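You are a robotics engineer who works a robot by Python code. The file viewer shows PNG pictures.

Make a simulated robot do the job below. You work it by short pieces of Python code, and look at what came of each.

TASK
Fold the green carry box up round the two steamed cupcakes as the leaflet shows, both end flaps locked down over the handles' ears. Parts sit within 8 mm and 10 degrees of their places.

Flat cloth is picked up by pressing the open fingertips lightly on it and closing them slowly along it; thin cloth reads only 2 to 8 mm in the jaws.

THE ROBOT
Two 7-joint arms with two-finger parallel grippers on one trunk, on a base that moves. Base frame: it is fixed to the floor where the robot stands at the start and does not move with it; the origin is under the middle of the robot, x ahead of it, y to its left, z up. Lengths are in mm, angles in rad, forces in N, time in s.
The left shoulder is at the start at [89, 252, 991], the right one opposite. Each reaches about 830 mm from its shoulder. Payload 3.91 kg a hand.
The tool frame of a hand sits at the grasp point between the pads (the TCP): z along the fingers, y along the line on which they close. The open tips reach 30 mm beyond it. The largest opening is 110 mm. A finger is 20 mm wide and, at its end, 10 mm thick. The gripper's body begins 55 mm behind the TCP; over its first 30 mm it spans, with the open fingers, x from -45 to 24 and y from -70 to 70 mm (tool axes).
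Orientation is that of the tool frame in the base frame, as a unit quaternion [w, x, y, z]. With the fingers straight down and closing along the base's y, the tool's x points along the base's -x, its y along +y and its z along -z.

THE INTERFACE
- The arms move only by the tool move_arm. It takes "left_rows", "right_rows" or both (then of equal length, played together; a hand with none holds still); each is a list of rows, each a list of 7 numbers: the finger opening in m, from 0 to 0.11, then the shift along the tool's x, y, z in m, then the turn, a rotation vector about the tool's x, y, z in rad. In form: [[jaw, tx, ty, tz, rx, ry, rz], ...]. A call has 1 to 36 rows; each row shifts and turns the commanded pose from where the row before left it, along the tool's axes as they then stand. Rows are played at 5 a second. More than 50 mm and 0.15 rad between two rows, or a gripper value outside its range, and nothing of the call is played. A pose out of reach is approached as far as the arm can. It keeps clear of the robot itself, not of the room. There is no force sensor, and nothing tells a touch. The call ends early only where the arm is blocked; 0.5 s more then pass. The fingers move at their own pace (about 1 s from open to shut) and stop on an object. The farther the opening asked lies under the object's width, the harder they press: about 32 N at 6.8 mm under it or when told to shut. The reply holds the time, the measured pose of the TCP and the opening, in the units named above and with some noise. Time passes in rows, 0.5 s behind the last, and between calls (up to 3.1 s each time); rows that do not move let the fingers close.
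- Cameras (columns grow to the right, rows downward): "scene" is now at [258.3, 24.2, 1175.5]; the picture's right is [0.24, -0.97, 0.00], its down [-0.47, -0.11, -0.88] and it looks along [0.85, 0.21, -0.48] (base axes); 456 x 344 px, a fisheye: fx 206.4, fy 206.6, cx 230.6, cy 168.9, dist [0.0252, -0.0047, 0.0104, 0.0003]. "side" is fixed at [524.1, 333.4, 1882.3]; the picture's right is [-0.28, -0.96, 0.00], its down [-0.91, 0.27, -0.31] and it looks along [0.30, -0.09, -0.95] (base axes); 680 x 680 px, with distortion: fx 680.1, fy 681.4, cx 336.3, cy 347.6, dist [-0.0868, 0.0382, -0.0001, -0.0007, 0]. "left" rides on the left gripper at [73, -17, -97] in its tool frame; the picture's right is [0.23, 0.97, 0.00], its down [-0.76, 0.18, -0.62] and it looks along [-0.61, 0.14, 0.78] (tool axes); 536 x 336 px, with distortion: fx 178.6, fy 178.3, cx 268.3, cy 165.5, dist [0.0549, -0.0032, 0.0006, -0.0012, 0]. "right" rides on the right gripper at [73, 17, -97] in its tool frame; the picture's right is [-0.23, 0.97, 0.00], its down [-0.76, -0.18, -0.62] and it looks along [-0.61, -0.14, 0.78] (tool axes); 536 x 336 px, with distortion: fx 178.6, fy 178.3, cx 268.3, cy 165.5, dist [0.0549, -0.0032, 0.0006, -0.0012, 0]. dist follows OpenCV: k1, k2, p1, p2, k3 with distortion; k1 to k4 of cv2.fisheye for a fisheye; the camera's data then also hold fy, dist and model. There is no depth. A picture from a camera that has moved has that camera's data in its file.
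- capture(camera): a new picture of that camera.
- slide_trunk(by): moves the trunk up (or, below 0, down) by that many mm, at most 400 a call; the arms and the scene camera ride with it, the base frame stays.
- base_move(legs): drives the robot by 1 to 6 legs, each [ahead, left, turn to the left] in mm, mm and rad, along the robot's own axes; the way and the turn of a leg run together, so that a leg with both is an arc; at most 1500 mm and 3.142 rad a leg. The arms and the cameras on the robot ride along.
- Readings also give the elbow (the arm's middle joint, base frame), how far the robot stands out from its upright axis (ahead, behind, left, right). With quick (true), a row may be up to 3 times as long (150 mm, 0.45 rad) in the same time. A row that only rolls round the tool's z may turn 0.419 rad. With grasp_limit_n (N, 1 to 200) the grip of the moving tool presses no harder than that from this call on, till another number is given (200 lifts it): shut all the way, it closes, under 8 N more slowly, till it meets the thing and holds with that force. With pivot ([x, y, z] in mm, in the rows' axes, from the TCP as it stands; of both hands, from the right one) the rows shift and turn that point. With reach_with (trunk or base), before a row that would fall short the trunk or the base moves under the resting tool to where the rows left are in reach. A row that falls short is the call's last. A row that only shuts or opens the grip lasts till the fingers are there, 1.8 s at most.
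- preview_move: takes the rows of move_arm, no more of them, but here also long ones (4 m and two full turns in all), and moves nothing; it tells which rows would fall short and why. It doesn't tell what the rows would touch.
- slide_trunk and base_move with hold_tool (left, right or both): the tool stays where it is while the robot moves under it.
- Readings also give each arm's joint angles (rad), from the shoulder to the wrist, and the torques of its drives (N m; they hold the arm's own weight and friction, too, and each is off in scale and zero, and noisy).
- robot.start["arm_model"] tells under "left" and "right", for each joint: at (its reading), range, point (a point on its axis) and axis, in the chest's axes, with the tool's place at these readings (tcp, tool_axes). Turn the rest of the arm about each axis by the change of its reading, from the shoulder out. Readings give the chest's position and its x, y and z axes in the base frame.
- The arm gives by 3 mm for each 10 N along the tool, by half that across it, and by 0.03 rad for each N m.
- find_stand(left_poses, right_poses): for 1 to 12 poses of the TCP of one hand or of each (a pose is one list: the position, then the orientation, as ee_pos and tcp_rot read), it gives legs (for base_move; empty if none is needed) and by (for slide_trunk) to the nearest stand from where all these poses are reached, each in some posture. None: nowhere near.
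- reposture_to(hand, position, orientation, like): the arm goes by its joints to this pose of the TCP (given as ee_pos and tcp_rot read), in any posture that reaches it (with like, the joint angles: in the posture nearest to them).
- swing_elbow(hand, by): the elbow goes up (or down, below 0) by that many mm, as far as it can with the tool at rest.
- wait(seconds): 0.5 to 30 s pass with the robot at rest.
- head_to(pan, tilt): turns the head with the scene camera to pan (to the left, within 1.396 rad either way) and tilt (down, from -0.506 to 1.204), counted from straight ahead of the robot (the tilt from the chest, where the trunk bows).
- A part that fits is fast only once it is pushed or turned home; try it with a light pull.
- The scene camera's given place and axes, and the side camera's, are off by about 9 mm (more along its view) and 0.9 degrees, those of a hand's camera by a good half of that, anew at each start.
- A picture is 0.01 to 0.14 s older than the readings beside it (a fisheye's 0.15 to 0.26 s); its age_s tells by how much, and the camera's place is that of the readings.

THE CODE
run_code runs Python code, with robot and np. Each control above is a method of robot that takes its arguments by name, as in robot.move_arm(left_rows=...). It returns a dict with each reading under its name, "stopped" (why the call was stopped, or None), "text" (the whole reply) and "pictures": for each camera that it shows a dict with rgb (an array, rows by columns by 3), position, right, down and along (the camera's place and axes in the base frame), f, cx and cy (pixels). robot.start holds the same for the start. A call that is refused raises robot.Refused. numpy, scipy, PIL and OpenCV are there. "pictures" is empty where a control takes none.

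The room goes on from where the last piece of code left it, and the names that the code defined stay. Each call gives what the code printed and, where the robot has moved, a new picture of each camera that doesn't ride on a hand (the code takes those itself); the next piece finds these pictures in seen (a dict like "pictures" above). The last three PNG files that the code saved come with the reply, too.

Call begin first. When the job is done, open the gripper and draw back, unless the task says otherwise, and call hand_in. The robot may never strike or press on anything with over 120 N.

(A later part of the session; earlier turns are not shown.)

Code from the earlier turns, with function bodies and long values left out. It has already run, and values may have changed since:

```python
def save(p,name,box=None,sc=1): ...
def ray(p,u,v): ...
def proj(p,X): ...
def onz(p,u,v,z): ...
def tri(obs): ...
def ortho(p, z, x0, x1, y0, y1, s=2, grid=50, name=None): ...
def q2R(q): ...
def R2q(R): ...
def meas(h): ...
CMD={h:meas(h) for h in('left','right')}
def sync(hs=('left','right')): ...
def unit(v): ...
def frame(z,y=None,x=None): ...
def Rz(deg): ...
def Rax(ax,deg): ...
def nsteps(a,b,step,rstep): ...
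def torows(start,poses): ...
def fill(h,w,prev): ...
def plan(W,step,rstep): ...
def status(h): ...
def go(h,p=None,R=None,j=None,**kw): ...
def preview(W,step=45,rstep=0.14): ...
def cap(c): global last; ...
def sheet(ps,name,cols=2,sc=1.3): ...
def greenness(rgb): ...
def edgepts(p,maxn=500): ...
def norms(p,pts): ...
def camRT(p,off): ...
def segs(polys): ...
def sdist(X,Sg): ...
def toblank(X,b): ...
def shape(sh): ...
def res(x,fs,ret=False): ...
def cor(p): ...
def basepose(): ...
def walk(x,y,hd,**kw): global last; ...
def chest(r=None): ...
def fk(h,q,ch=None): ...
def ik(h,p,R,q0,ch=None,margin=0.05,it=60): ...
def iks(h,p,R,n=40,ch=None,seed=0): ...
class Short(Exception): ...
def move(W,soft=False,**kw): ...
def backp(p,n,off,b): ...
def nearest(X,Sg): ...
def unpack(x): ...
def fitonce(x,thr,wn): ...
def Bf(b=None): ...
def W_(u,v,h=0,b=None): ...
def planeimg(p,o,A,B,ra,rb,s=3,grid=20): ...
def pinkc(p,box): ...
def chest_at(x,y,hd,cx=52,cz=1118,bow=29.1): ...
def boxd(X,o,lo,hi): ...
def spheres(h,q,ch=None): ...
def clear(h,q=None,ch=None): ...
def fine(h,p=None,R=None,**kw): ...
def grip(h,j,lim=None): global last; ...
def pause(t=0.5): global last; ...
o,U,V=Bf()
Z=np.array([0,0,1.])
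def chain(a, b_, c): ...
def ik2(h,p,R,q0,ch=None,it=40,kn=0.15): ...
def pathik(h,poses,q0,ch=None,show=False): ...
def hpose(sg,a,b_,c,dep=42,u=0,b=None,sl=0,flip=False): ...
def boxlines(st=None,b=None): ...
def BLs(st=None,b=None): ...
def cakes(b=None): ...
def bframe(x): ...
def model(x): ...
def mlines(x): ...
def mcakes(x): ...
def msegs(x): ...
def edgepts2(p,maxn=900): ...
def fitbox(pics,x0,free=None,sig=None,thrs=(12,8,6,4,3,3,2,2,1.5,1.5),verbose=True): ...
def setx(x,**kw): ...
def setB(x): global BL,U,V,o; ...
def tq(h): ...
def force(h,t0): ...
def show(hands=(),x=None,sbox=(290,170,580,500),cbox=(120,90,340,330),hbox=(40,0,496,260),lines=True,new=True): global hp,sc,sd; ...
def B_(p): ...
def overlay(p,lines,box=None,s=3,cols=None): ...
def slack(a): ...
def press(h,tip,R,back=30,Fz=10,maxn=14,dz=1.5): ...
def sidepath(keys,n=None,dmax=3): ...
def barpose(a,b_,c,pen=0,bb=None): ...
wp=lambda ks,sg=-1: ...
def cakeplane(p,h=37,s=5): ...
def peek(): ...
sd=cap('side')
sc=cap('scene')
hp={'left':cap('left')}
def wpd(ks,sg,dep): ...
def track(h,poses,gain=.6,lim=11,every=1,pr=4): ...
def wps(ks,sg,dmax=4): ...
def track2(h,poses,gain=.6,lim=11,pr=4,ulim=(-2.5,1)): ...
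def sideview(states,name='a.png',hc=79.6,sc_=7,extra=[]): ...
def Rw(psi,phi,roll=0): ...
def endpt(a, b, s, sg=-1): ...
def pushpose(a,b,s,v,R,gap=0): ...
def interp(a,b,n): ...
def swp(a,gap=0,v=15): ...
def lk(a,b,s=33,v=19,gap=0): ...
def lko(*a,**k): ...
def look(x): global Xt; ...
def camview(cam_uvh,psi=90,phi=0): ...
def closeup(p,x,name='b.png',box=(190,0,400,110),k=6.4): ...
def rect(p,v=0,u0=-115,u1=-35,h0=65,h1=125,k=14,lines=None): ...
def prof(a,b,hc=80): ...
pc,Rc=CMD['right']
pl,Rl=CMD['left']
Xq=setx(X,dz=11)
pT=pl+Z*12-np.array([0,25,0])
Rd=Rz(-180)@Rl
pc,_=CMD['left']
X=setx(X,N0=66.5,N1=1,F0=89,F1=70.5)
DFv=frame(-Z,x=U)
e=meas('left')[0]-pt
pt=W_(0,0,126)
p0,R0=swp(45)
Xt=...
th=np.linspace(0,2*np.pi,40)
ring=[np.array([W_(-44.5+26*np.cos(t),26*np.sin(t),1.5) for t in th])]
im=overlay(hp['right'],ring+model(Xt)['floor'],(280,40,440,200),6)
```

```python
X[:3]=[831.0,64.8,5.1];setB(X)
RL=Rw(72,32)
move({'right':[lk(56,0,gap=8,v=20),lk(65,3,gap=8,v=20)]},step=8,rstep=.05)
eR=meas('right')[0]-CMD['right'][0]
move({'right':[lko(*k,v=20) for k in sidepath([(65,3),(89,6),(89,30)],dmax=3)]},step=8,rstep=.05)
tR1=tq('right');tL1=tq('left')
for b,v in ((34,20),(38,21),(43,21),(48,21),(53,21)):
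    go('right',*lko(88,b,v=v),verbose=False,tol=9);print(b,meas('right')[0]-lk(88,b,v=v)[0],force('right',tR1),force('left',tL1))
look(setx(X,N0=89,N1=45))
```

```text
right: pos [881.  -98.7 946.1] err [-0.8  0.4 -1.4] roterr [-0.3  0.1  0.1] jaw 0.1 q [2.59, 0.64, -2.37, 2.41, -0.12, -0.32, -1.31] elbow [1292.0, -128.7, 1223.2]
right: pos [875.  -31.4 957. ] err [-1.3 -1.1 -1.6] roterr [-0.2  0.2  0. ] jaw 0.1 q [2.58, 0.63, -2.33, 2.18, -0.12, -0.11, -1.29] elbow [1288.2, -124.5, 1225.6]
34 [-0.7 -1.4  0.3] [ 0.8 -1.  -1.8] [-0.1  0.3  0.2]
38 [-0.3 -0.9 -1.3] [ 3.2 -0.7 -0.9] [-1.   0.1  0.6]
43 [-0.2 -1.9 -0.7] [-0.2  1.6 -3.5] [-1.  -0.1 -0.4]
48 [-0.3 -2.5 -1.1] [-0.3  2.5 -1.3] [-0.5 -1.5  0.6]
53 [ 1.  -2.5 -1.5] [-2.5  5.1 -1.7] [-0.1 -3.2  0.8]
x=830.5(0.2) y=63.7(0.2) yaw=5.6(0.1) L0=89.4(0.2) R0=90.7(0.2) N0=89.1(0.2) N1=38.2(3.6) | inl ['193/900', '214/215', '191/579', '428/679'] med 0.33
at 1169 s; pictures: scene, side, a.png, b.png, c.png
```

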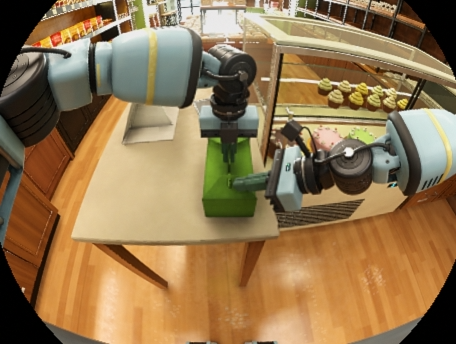

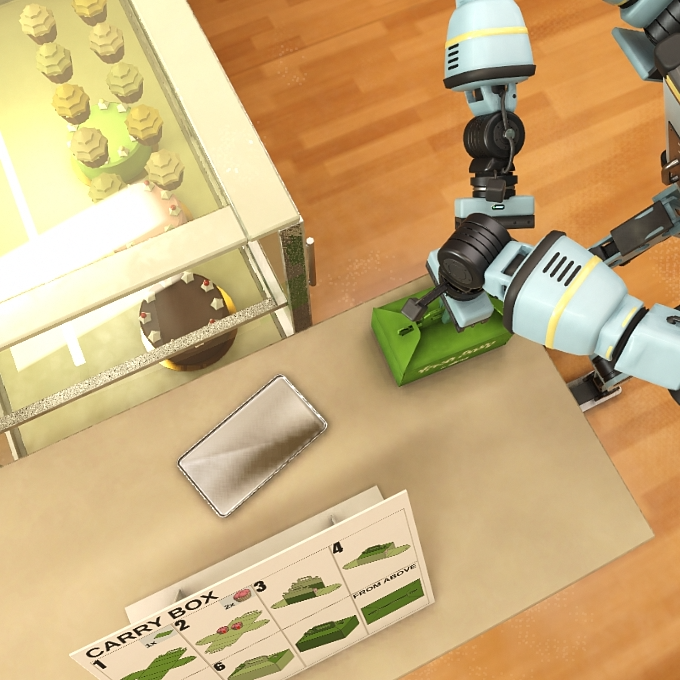

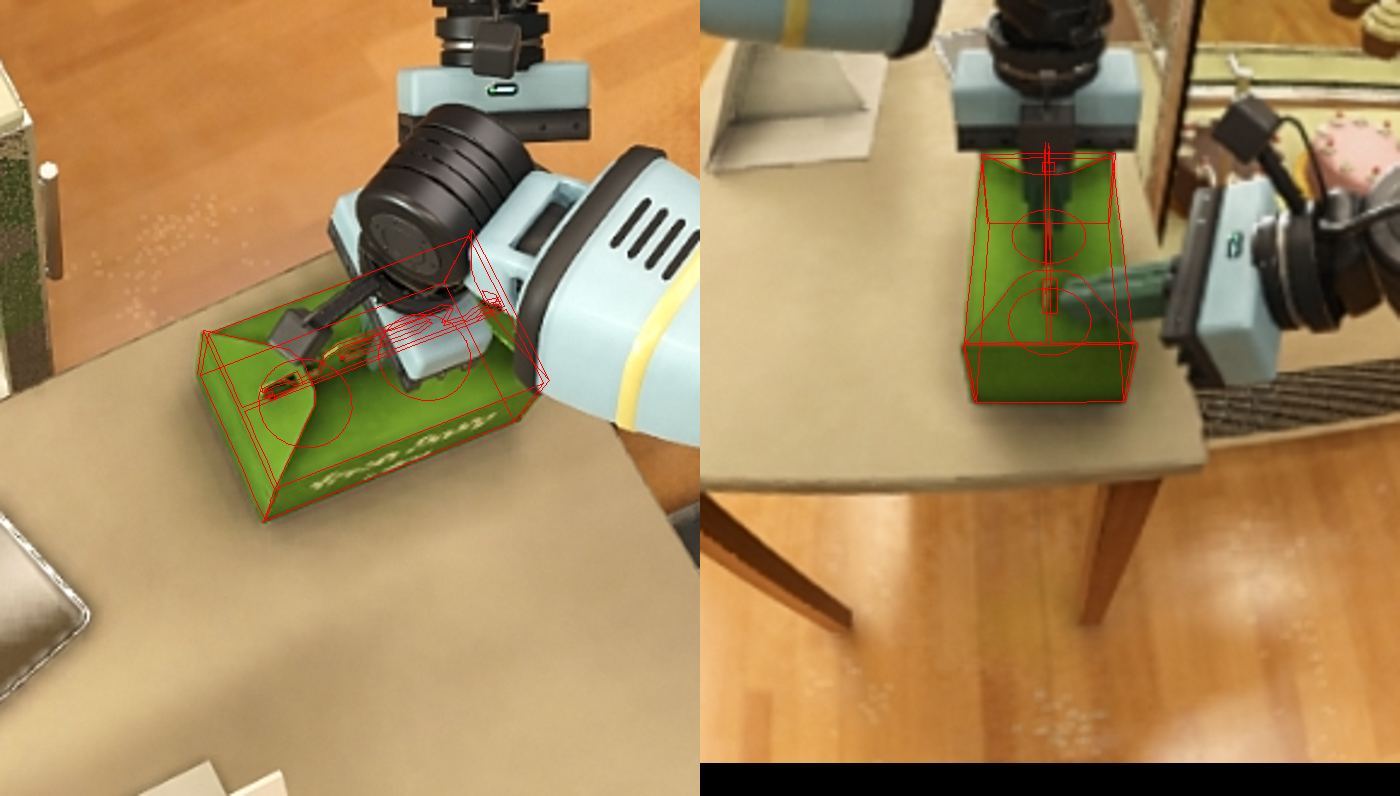

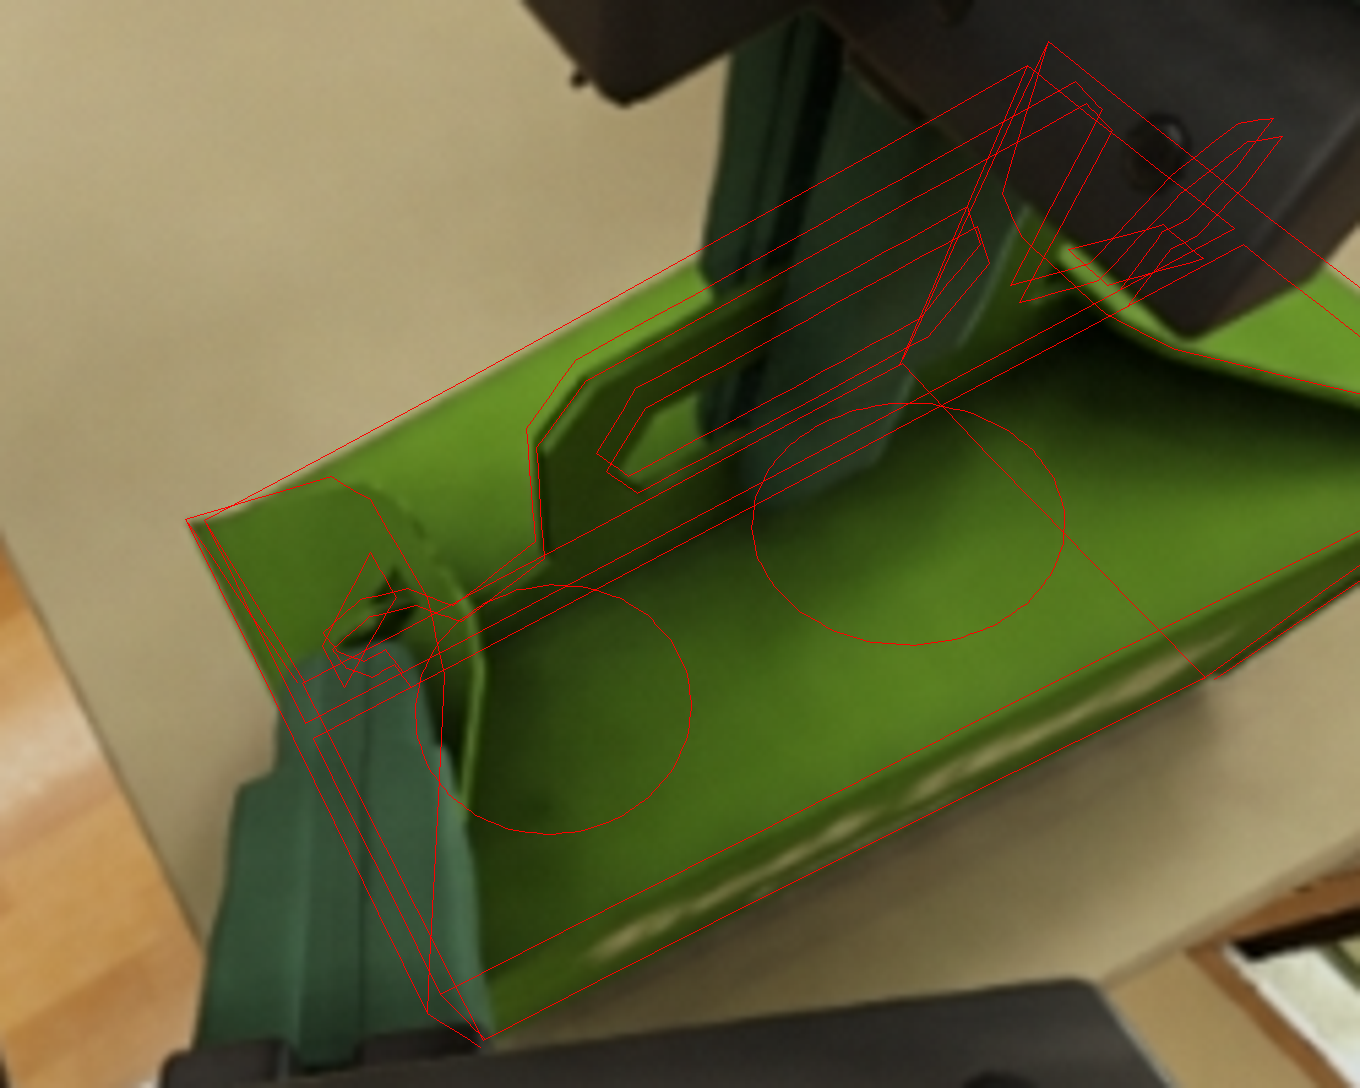

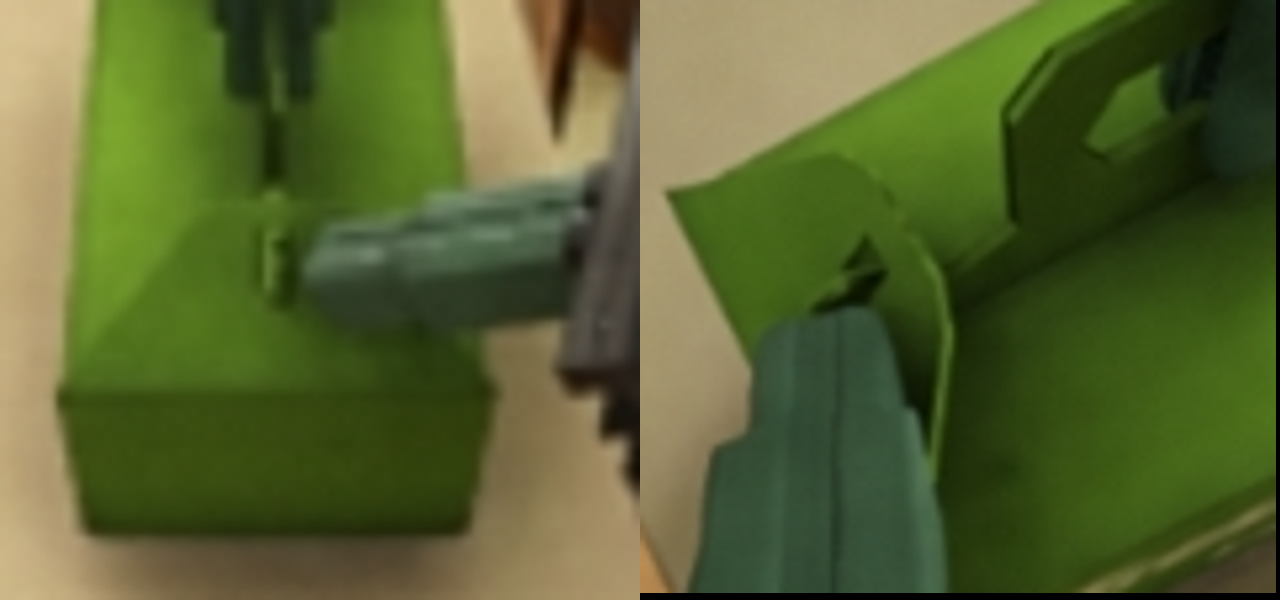

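```python
for a,b,v in ((87.5,58,21),(87,63,21),(87,68,21),(87,73,21),(87,78,21),(87.5,81,21),(88,83,21),(89,83,21)):
    go('right',*lko(a,b,v=v),verbose=False,tol=9);F=force('right',tR1);print(a,b,meas('right')[0]-lk(a,b,v=v)[0],F,force('left',tL1))
    if np.linalg.norm(F)>15: break
pH=cap('right')
pr2,Rr=CMD['right']
move({'right':[(pr2-U*4+Z*1,Rr,0),(pr2-U*8+Z*6,Rr,0),(pr2-U*14+Z*16,Rr,0),(pr2-U*14+Z*22+V*50,Rr,0)]},tol=10,step=4)
look(setx(X,N0=89,N1=70))
sheet([overlay(pH,[],(230,80,350,192),5.3),overlay(hp['right'],[],(230,30,350,142),5.3)],'c.png',2,1)
```

```text
87.5 58 [-0.1 -2.4 -0.8] [-0.4  4.3 -1.2] [-0.2 -3.4  0.5]
87 63 [-0.3 -1.3 -1.6] [3.  1.5 0.3] [-0.3 -2.4  0.4]
87 68 [ 0.7 -2.1 -1.8] [ 1.1  3.4 -0. ] [-0.  -3.  -0.2]
87 73 [ 1.4 -0.4 -0.2] [-1.   1.1 -0.3] [-0.8 -1.6  0.4]
87 78 [-0.1 -0.8  1.2] [ 2.6 -0.6 -0.4] [-0.9 -0.2  0.1]
87.5 81 [-0.  -1.8  0.8] [-1.9  1.3 -4.6] [ 0.1 -1.2 -0.2]
88 83 [ 0.  -2.7  2.1] [ 1.   1.1 -5.2] [-0.2 -1.3  0.8]
89 83 [ 0.1 -4.   2.4] [-3.8  5.8 -8.6] [ 0.6 -2.7  0.3]
right: pos [924.2 -21.1 955.3] err [-2.6  1.3 -1.5] roterr [-0.4  0.2 -0. ] jaw 0.1 q [2.61, 0.78, -2.39, 2.19, -0.18, 0.01, -1.32] elbow [1328.7, -150.4, 1215.0]
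x=829.6(0.2) y=66.6(0.1) yaw=5.2(0.1) L0=89.7(0.1) R0=90.0(0.2) N0=88.3(0.2) N1=70.2(5.3) | inl ['231/900', '176/192', '215/579', '480/900'] med 0.21
at 1177 s; pictures: scene, side, a.png, b.png, c.png
```

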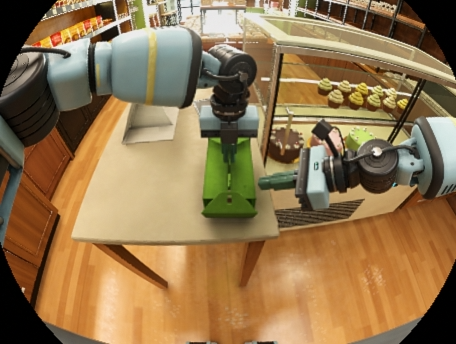

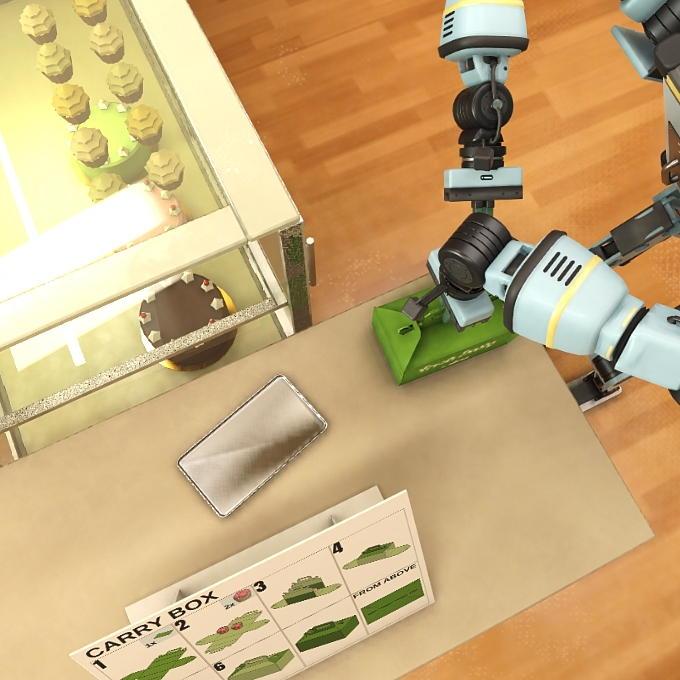

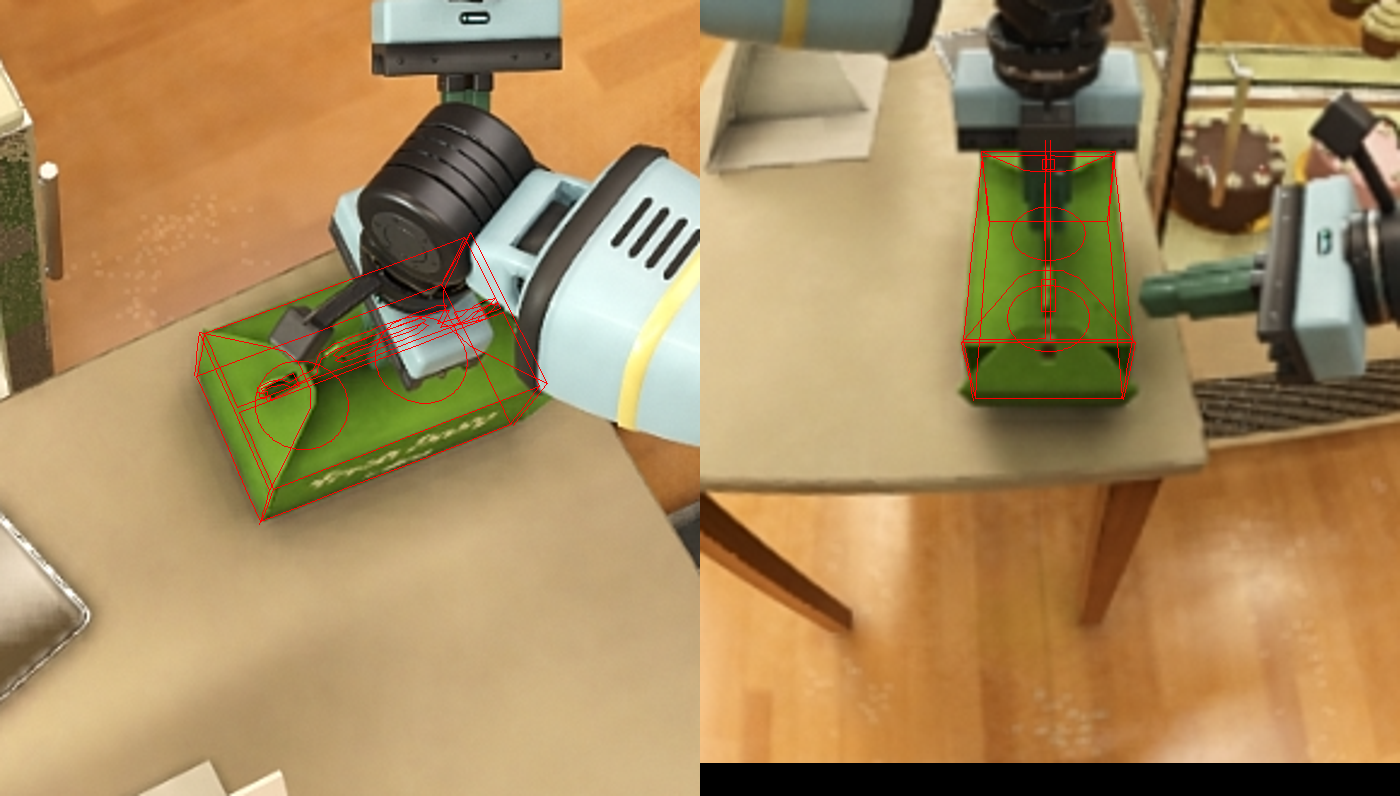

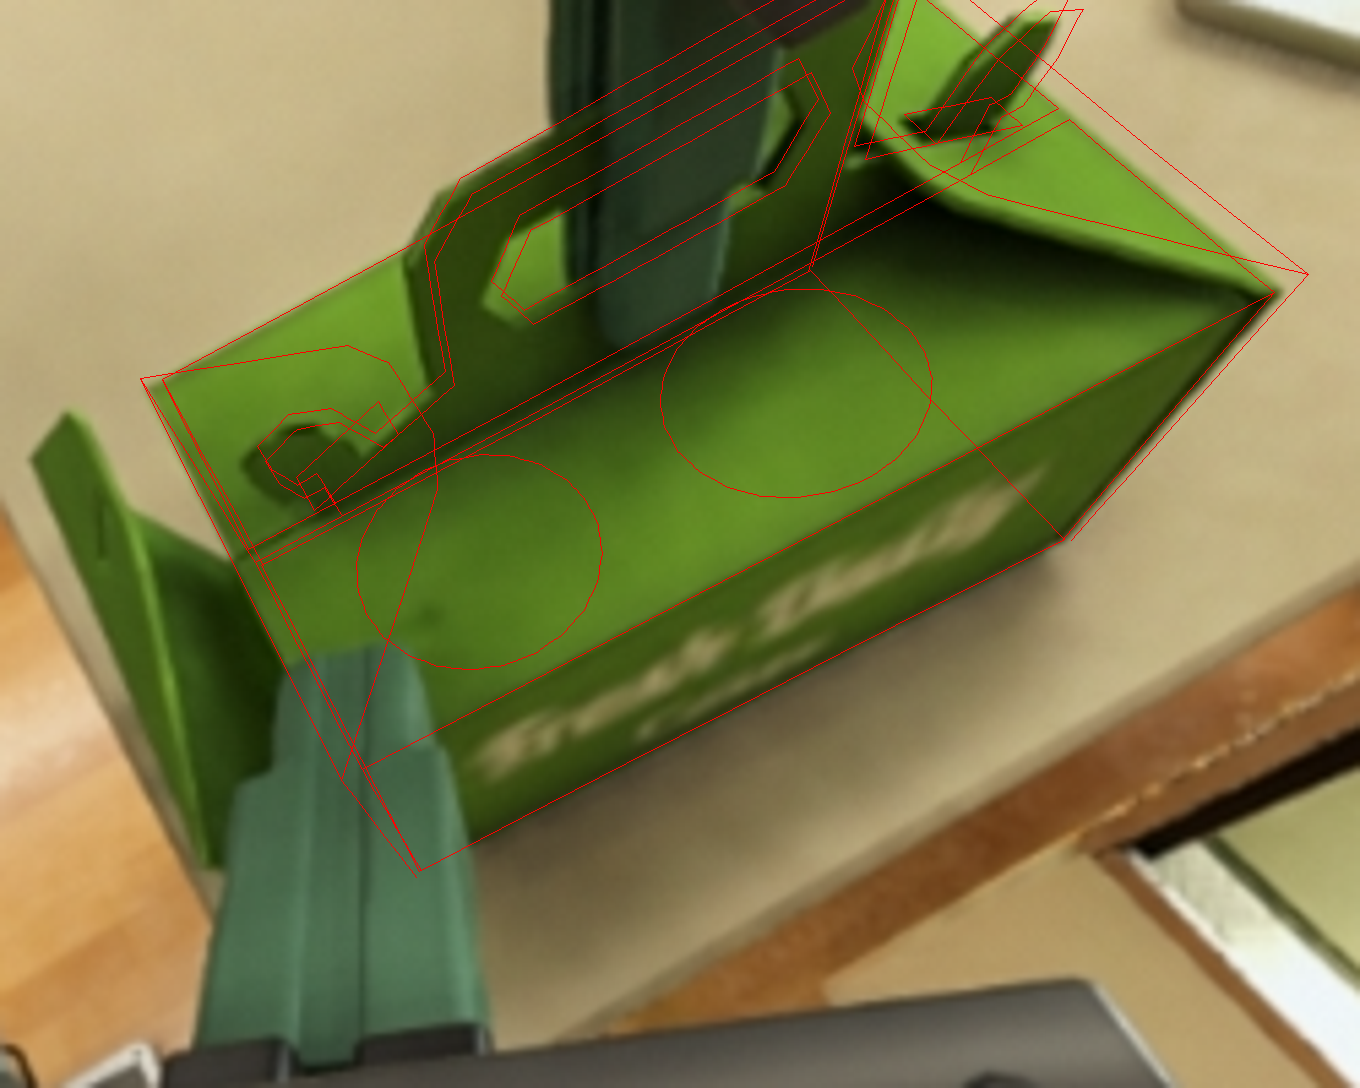

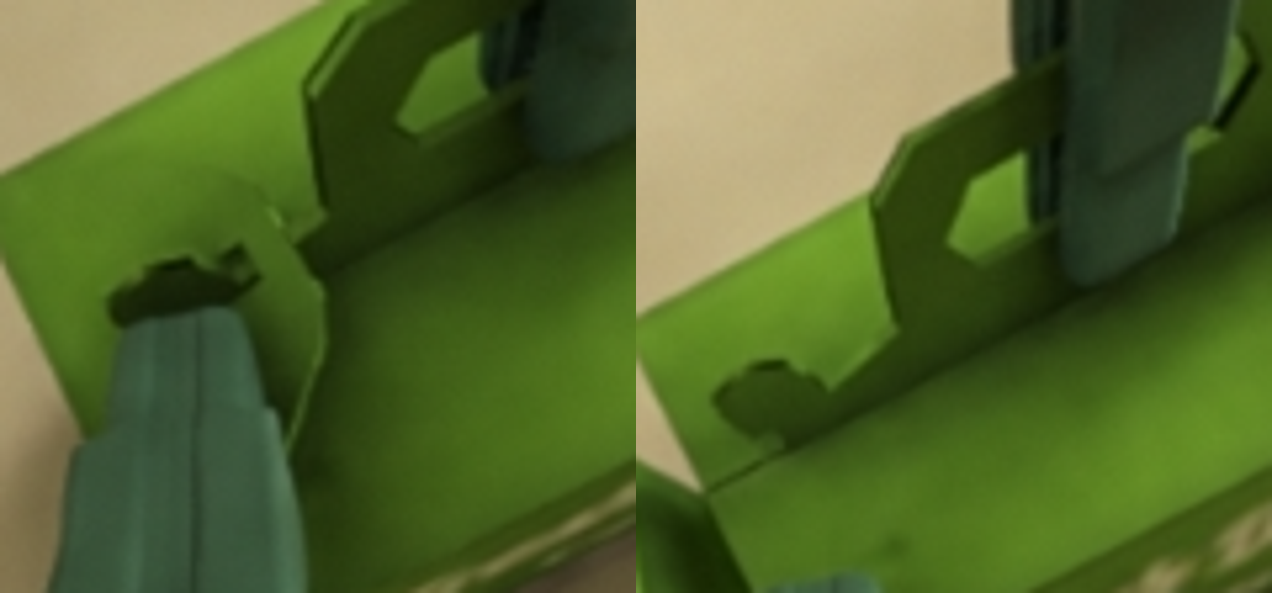

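```python
Xh=fitbox([pH],setx(X,N0=87,N1=70),free=['x','y','yaw','N0','N1'],thrs=(6,5,4,3,3,2,2,1.5,1.5),sig={'x':2,'y':2,'yaw':1,'N0':4,'N1':6})
Xt=fitbox([sd,sc,hp['left'],hp['right']],setx(X,N0=67,N1=40),free=['x','y','yaw','N0','N1'],thrs=(8,6,5,4,3,3,2,2,1.5,1.5),sig={'x':2,'y':2,'yaw':1,'N0':5,'N1':10})
save(overlay(pH,mlines(Xh),(200,80,350,200),8),'a.png');save(overlay(hp['right'],mlines(Xt),(180,20,450,220),5),'b.png')
```

```text
x=830.1(0.2) y=63.3(0.3) yaw=5.6(0.1) N0=89.5(0.2) N1=69.2(5.6) | inl ['457/816'] med 0.04
x=829.8(0.1) y=62.5(0.1) yaw=5.2(0.1) N0=68.1(0.2) N1=48.8(0.6) | inl ['182/900', '190/192', '168/579', '647/900'] med 0.20
at 1177 s; pictures: a.png, b.png
```

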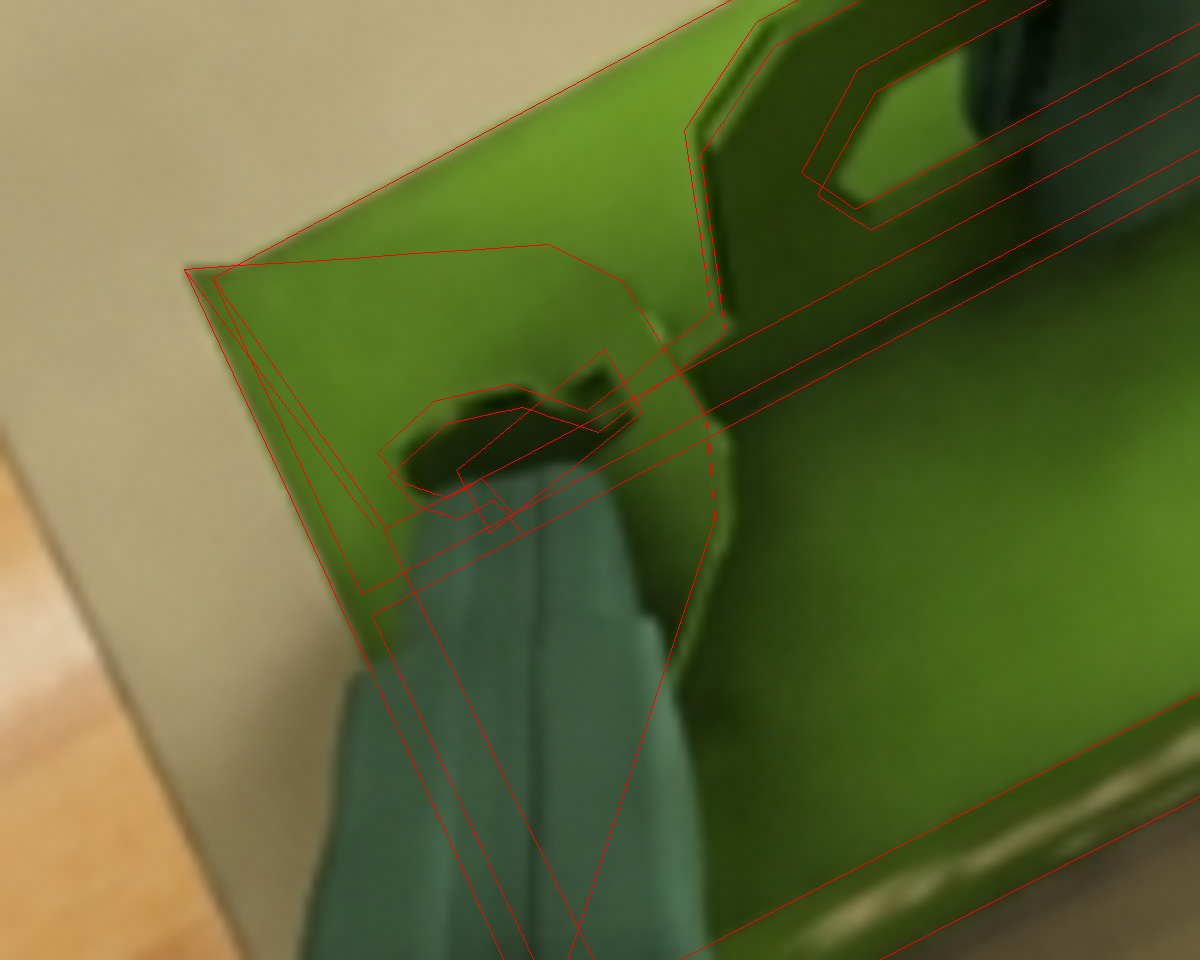

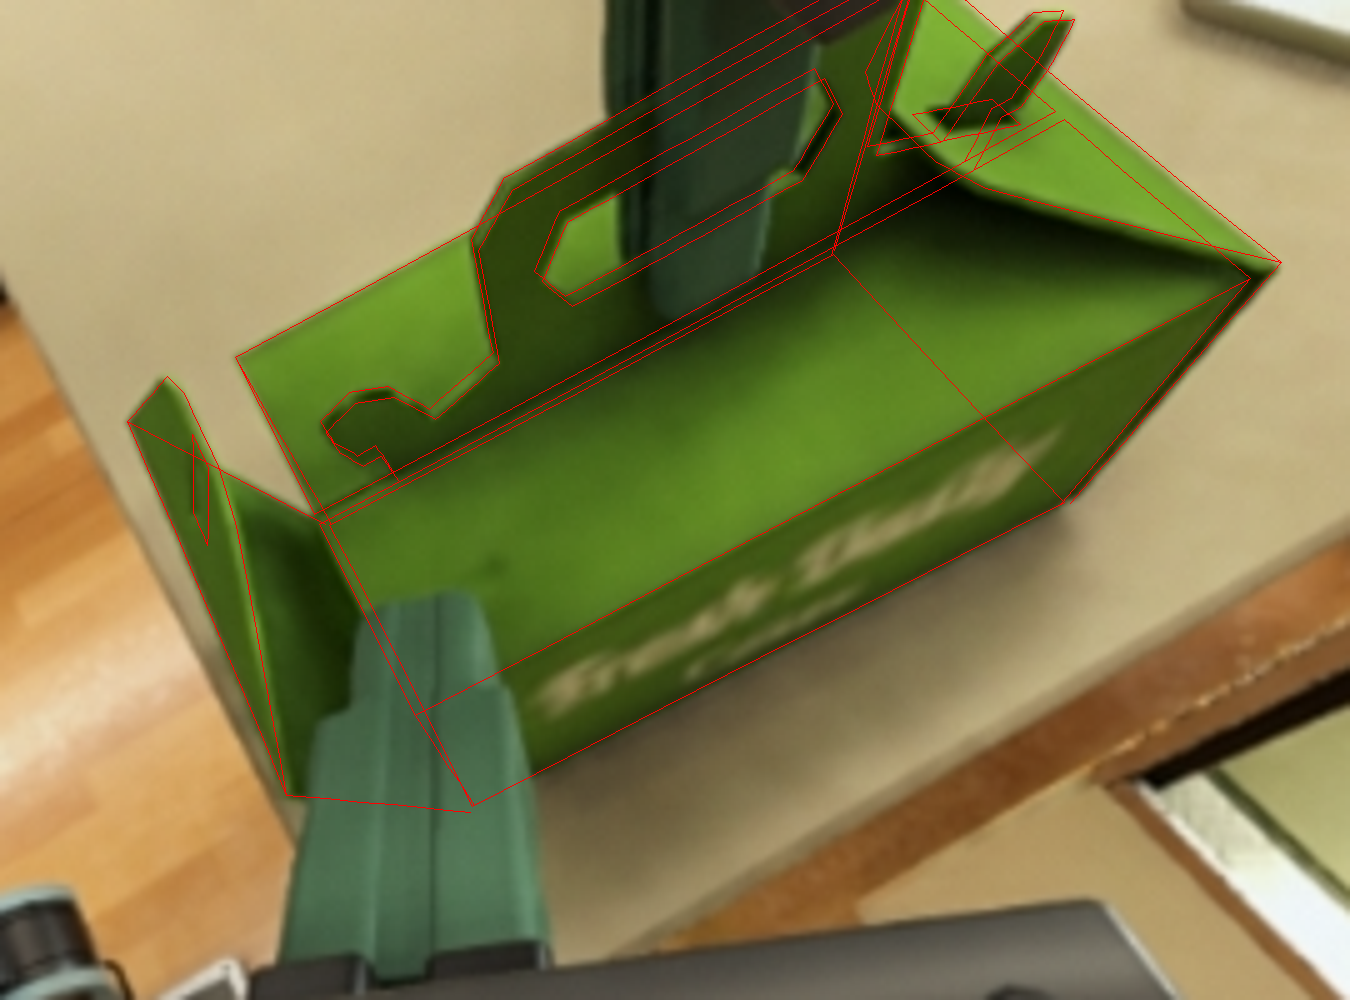

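```python
X[:3]=[830.2,63.3,5.3];setB(X);RL=Rw(72,32)
pc,Rc=CMD['right']
move({'right':[(pc+V*15,RL,0),lk(58,49,gap=8,v=86),lk(58,49,gap=8,v=21),lk(67,49,gap=6,v=21)]},step=10,rstep=.05)
eR=meas('right')[0]-CMD['right'][0];print(eR)
move({'right':[lko(*k,v=21) for k in sidepath([(67,49),(80,53),(87.5,58)],dmax=2)]},step=8,rstep=.05)
tR1=tq('right');tL1=tq('left')
pG=cap('right')
for a,b,v in ((87,63,21),(87,68,21),(87,73,21),(87,78,21),(87.5,81,21),(88,83,21),(89,83,21),(90,82,21),(90.7,81,21)):
    go('right',*lko(a,b,v=v),verbose=False,tol=10);F=force('right',tR1);print(a,b,meas('right')[0]-lk(a,b,v=v)[0],F,force('left',tL1))
    if np.linalg.norm(F)>15: break
pH=cap('right')
sheet([overlay(pG,[],(230,80,350,192),5.3),overlay(pH,[],(230,80,350,192),5.3)],'c.png',2,1)
Xh=fitbox([pH],setx(X,N0=89,N1=70),free=['x','y','yaw','N0','N1'],thrs=(6,5,4,3,3,2,2,1.5,1.5),sig={'x':2,'y':2,'yaw':1,'N0':4,'N1':6})
```

```text
right: pos [877.1 -69.9 954.1] err [-2.6 -0.9 -0.1] roterr [ 0.   0.  -0.1] jaw 0.1 q [2.6, 0.63, -2.36, 2.31, -0.15, -0.21, -1.26] elbow [1288.8, -130.3, 1228.9]
[-2.6 -0.9 -0.1]
right: pos [876.3 -21.4 944.5] err [-1.1 -0.2 -3.1] roterr [ 0.   0.1 -0.1] jaw 0.1 q [2.53, 0.63, -2.32, 2.14, -0.18, -0.08, -1.26] elbow [1285.3, -122.1, 1211.4]
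87 63 [ 0.9  1.2 -2.1] [ 0.5  0.1 -0. ] [-0.5 -0.6 -0. ]
87 68 [ 2.1  2.1 -1.6] [ 1.7 -1.3 -0.7] [-1.  -0.2  0.7]
87 73 [-0.2  1.5 -2.1] [ 2.1 -1.9  0.3] [-0.7  0.9  0.3]
87 78 [ 1.1 -0.4 -0.7] [ 0.8 -0.5 -3.7] [-0.5 -0.1  0.7]
87.5 81 [ 1.2 -1.5  1. ] [-0.1  2.5 -6. ] [-0.2 -1.2  0.9]
88 83 [ 1.3 -2.2  2.1] [  0.5   3.2 -10. ] [ 0. -2.  1.]
89 83 [ 1.6 -2.2  3.2] [ -1.5   5.1 -11.7] [ 0.7 -3.   1.4]
90 82 [ 1.7 -3.5  3. ] [ -1.2   7.1 -12.4] [ 0.5 -4.1  1.9]
90.7 81 [ 1.7 -4.1  2.9] [ -4.5   9.9 -14.3] [ 0.8 -4.6  2. ]
x=829.4(0.1) y=62.5(0.3) yaw=5.5(0.1) N0=89.1(0.2) N1=69.6(5.6) | inl ['507/854'] med 0.06
at 1189 s; pictures: scene, side, c.png
```

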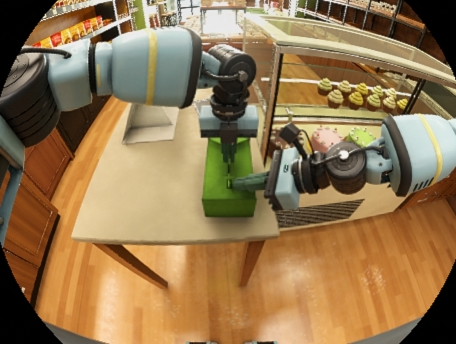

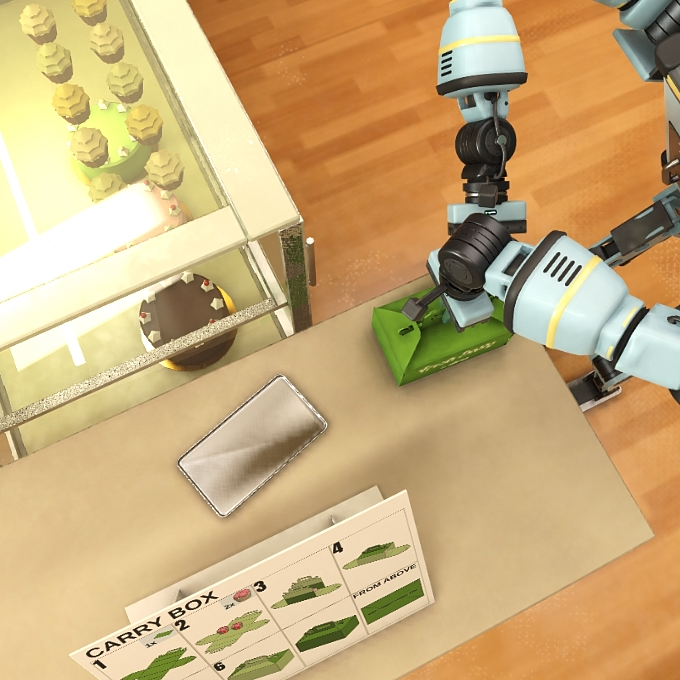

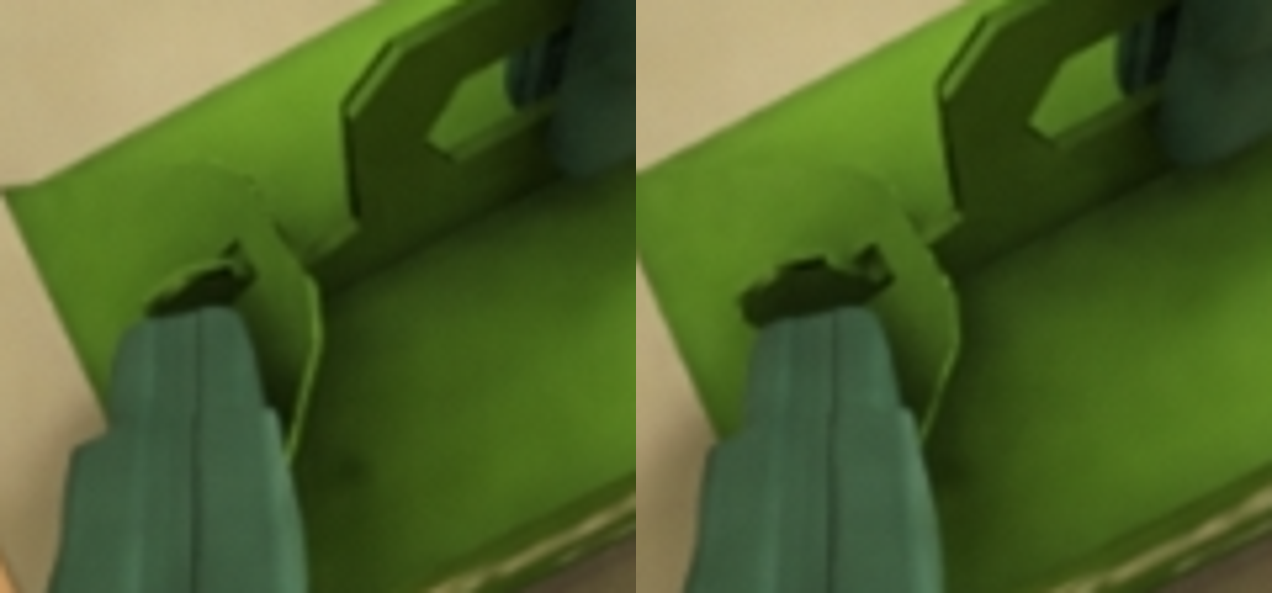

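```python
pr2,Rr=CMD['right']
for dz,du in ((1.5,0),(3,0.3),(4.5,0.5)):
    go('right',pr2+Z*dz+U*du,Rr,verbose=False,tol=10);print(dz,B_(meas('right')[0]),force('right',tR1),force('left',tL1))
pause(5)
pH=cap('right')
for dz,du in ((6,0),(8,-1),(11,-2),(16,-3)):
    go('right',pr2+Z*dz+U*du,Rr,verbose=False,tol=10);print(dz,B_(meas('right')[0]),force('right',tR1),force('left',tL1))
pI=cap('right')
go('right',pr2+Z*24-U*8,Rr,verbose=False,step=5)
look(setx(X,N0=89,N1=70))
sheet([overlay(p_,[],(230,70,350,192),3.7) for p_ in (pH,pI,hp['right'])],'c.png',3,1)
```

```text
1.5 [-82.7  37.9 115.5] [-0.8  6.3 -8.2] [ 0.4 -4.2  2. ]
3 [-82.5  37.8 115.7] [-0.2  6.1 -5.5] [ 0.9 -3.7  1.8]
4.5 [-81.7  37.7 116.3] [-1.1  6.6 -2.9] [ 1.3 -5.1  1.6]
6 [-80.2  37.2 117.6] [-1.   4.8 -1.8] [ 0.9 -4.9  1.3]
8 [-80.1  38.2 118.9] [ 1.1 -0.4  0.5] [-0.4 -0.5  0.3]
11 [-80.6  38.5 122.6] [ 1.  -1.6 -0.5] [-1.   0.8  0.3]
16 [-81.7  38.  127.2] [-0.1 -1.7  1.3] [-1.   1.2  1.2]
x=830.4(0.2) y=62.6(0.2) yaw=5.4(0.1) L0=89.7(0.2) R0=90.5(0.1) N0=89.1(0.2) N1=70.1(3.4) | inl ['183/900', '206/209', '202/578', '409/689'] med 0.26
at 1198 s; pictures: scene, side, a.png, b.png, c.png
```

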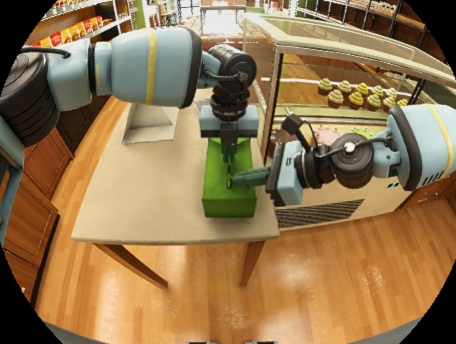

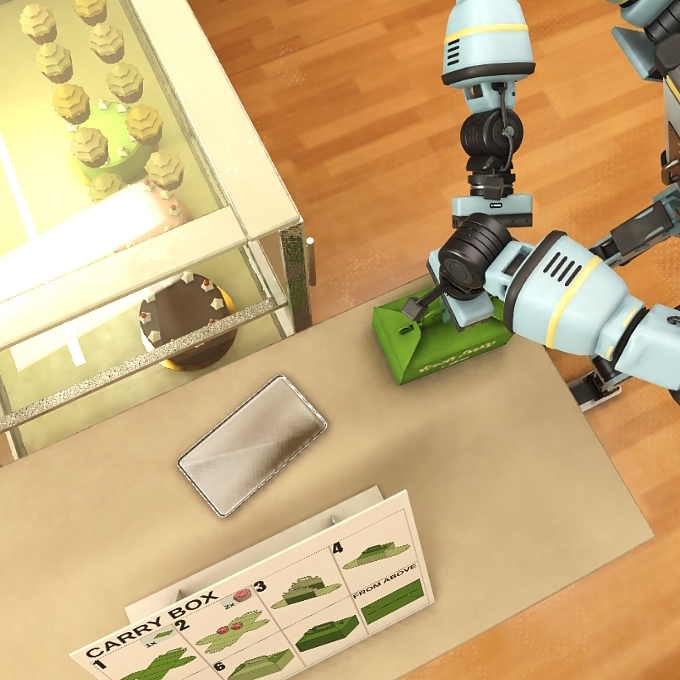

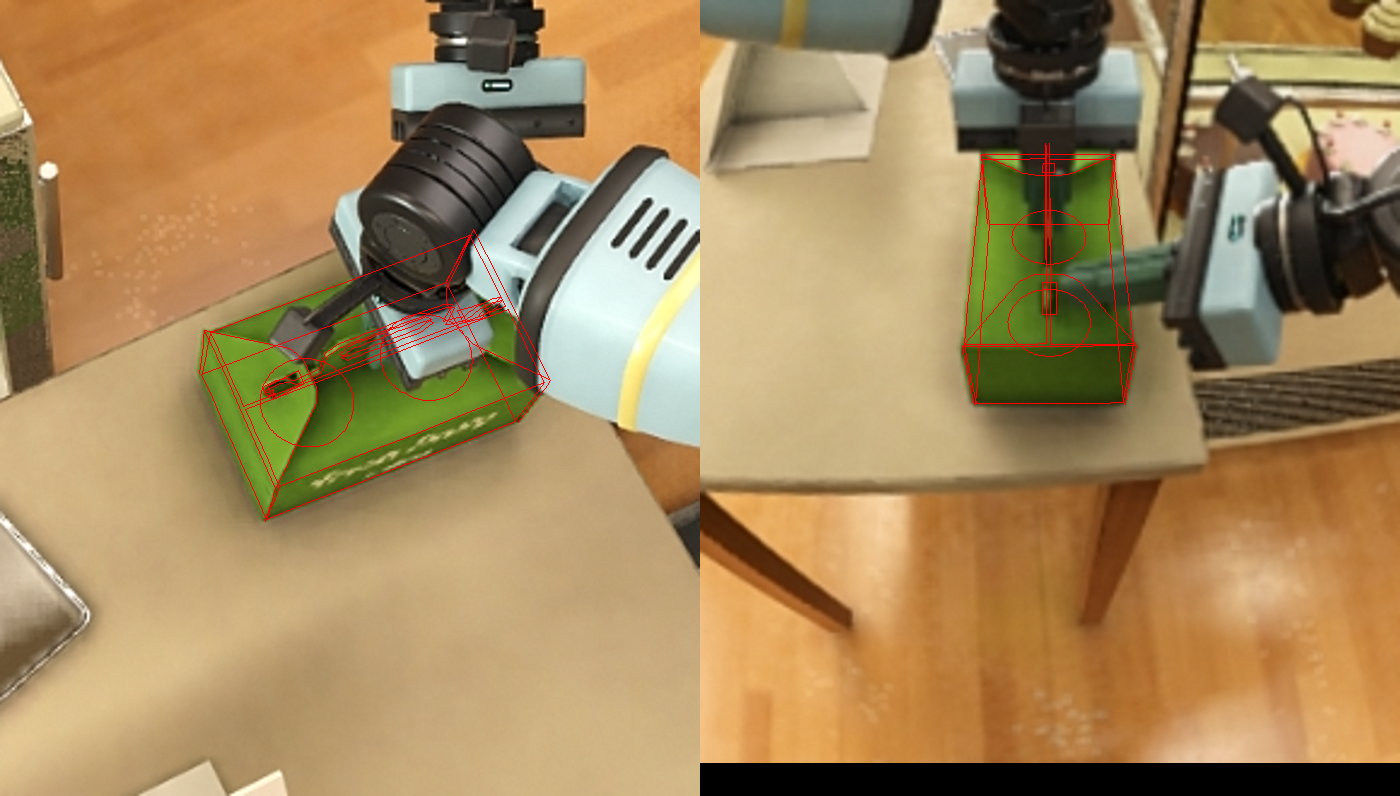

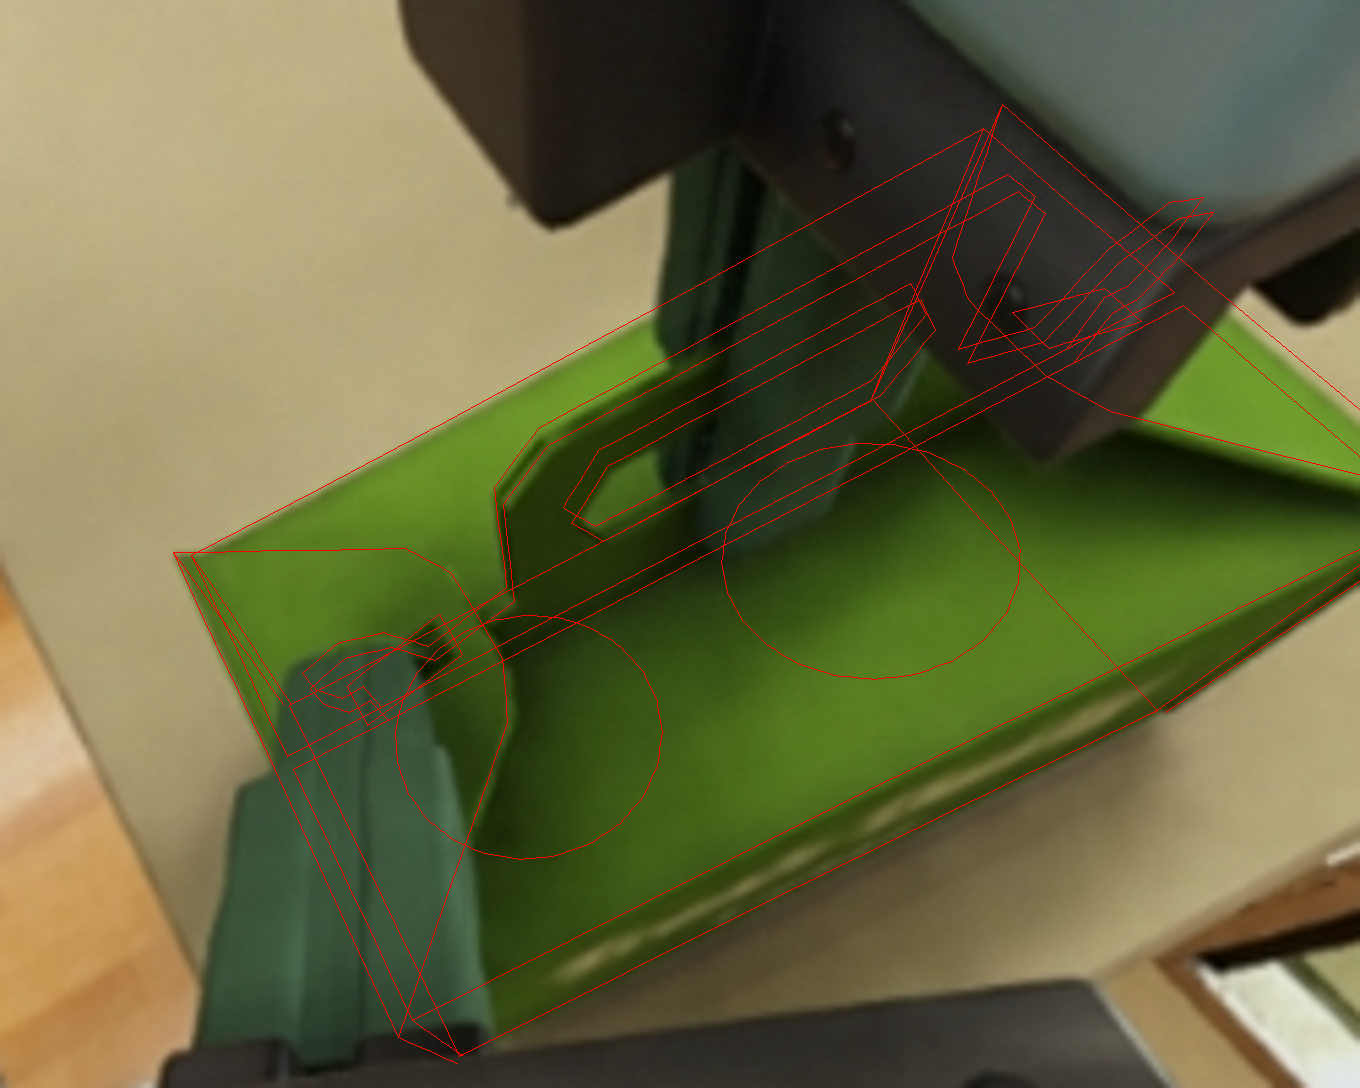

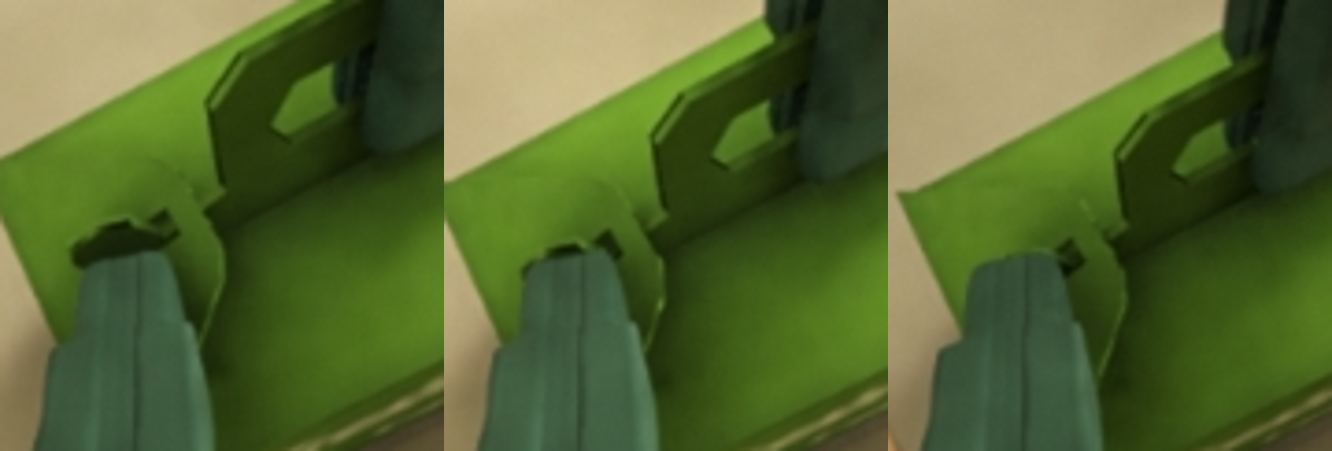

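```python
X=setx(X,N0=89.5,N1=70);X[:3]=[830.3,62.8,5.35];setB(X)
pc,Rc=CMD['right']
pv,Rv2=camview((-67,88,122),90,15);mid=W_(-160,110,140)
move({'right':[(pc+V*60,Rc,0),(mid,Rw(85,10),0),(mid,Rv2,0),(pv+V*50,Rv2,0),(pv,Rv2,0)]},step=15,rstep=.1)
p1=cap('right')
grip('left',7);pause(1);grip('left',36);pause(10);p2=cap('right')
pv,Rv3=camview((-68,68,142),90,35);go('right',pv,Rv3,step=10,rstep=.06);p3=cap('right')
sheet([rect(p_,v=2,u0=-95,u1=-50,h0=80,h1=118,k=10) for p_ in (p1,p2,p3)],'a.png',3,1)
save(overlay(p3,[],(180,0,380,130),6.5),'b.png')
```

```text
right: pos [831.6 -78.3 930.3] err [-1.7 -0.8 -4. ] roterr [0.1 0.2 0.1] jaw 0.1 q [2.05, 0.69, -1.98, 2.06, 0.35, 0.18, -0.62] elbow [1297.7, -108.3, 1092.7]
right: pos [821.5 -79.5 918.5] err [-0.8  0.1 -2.8] roterr [0.2 0.4 0.2] jaw 0.1 q [2.45, 0.44, -2.29, 2.08, 0.43, 0.06, -0.41] elbow [1226.2, -94.3, 1206.7]
at 1219 s; pictures: scene, side, a.png, b.png
```

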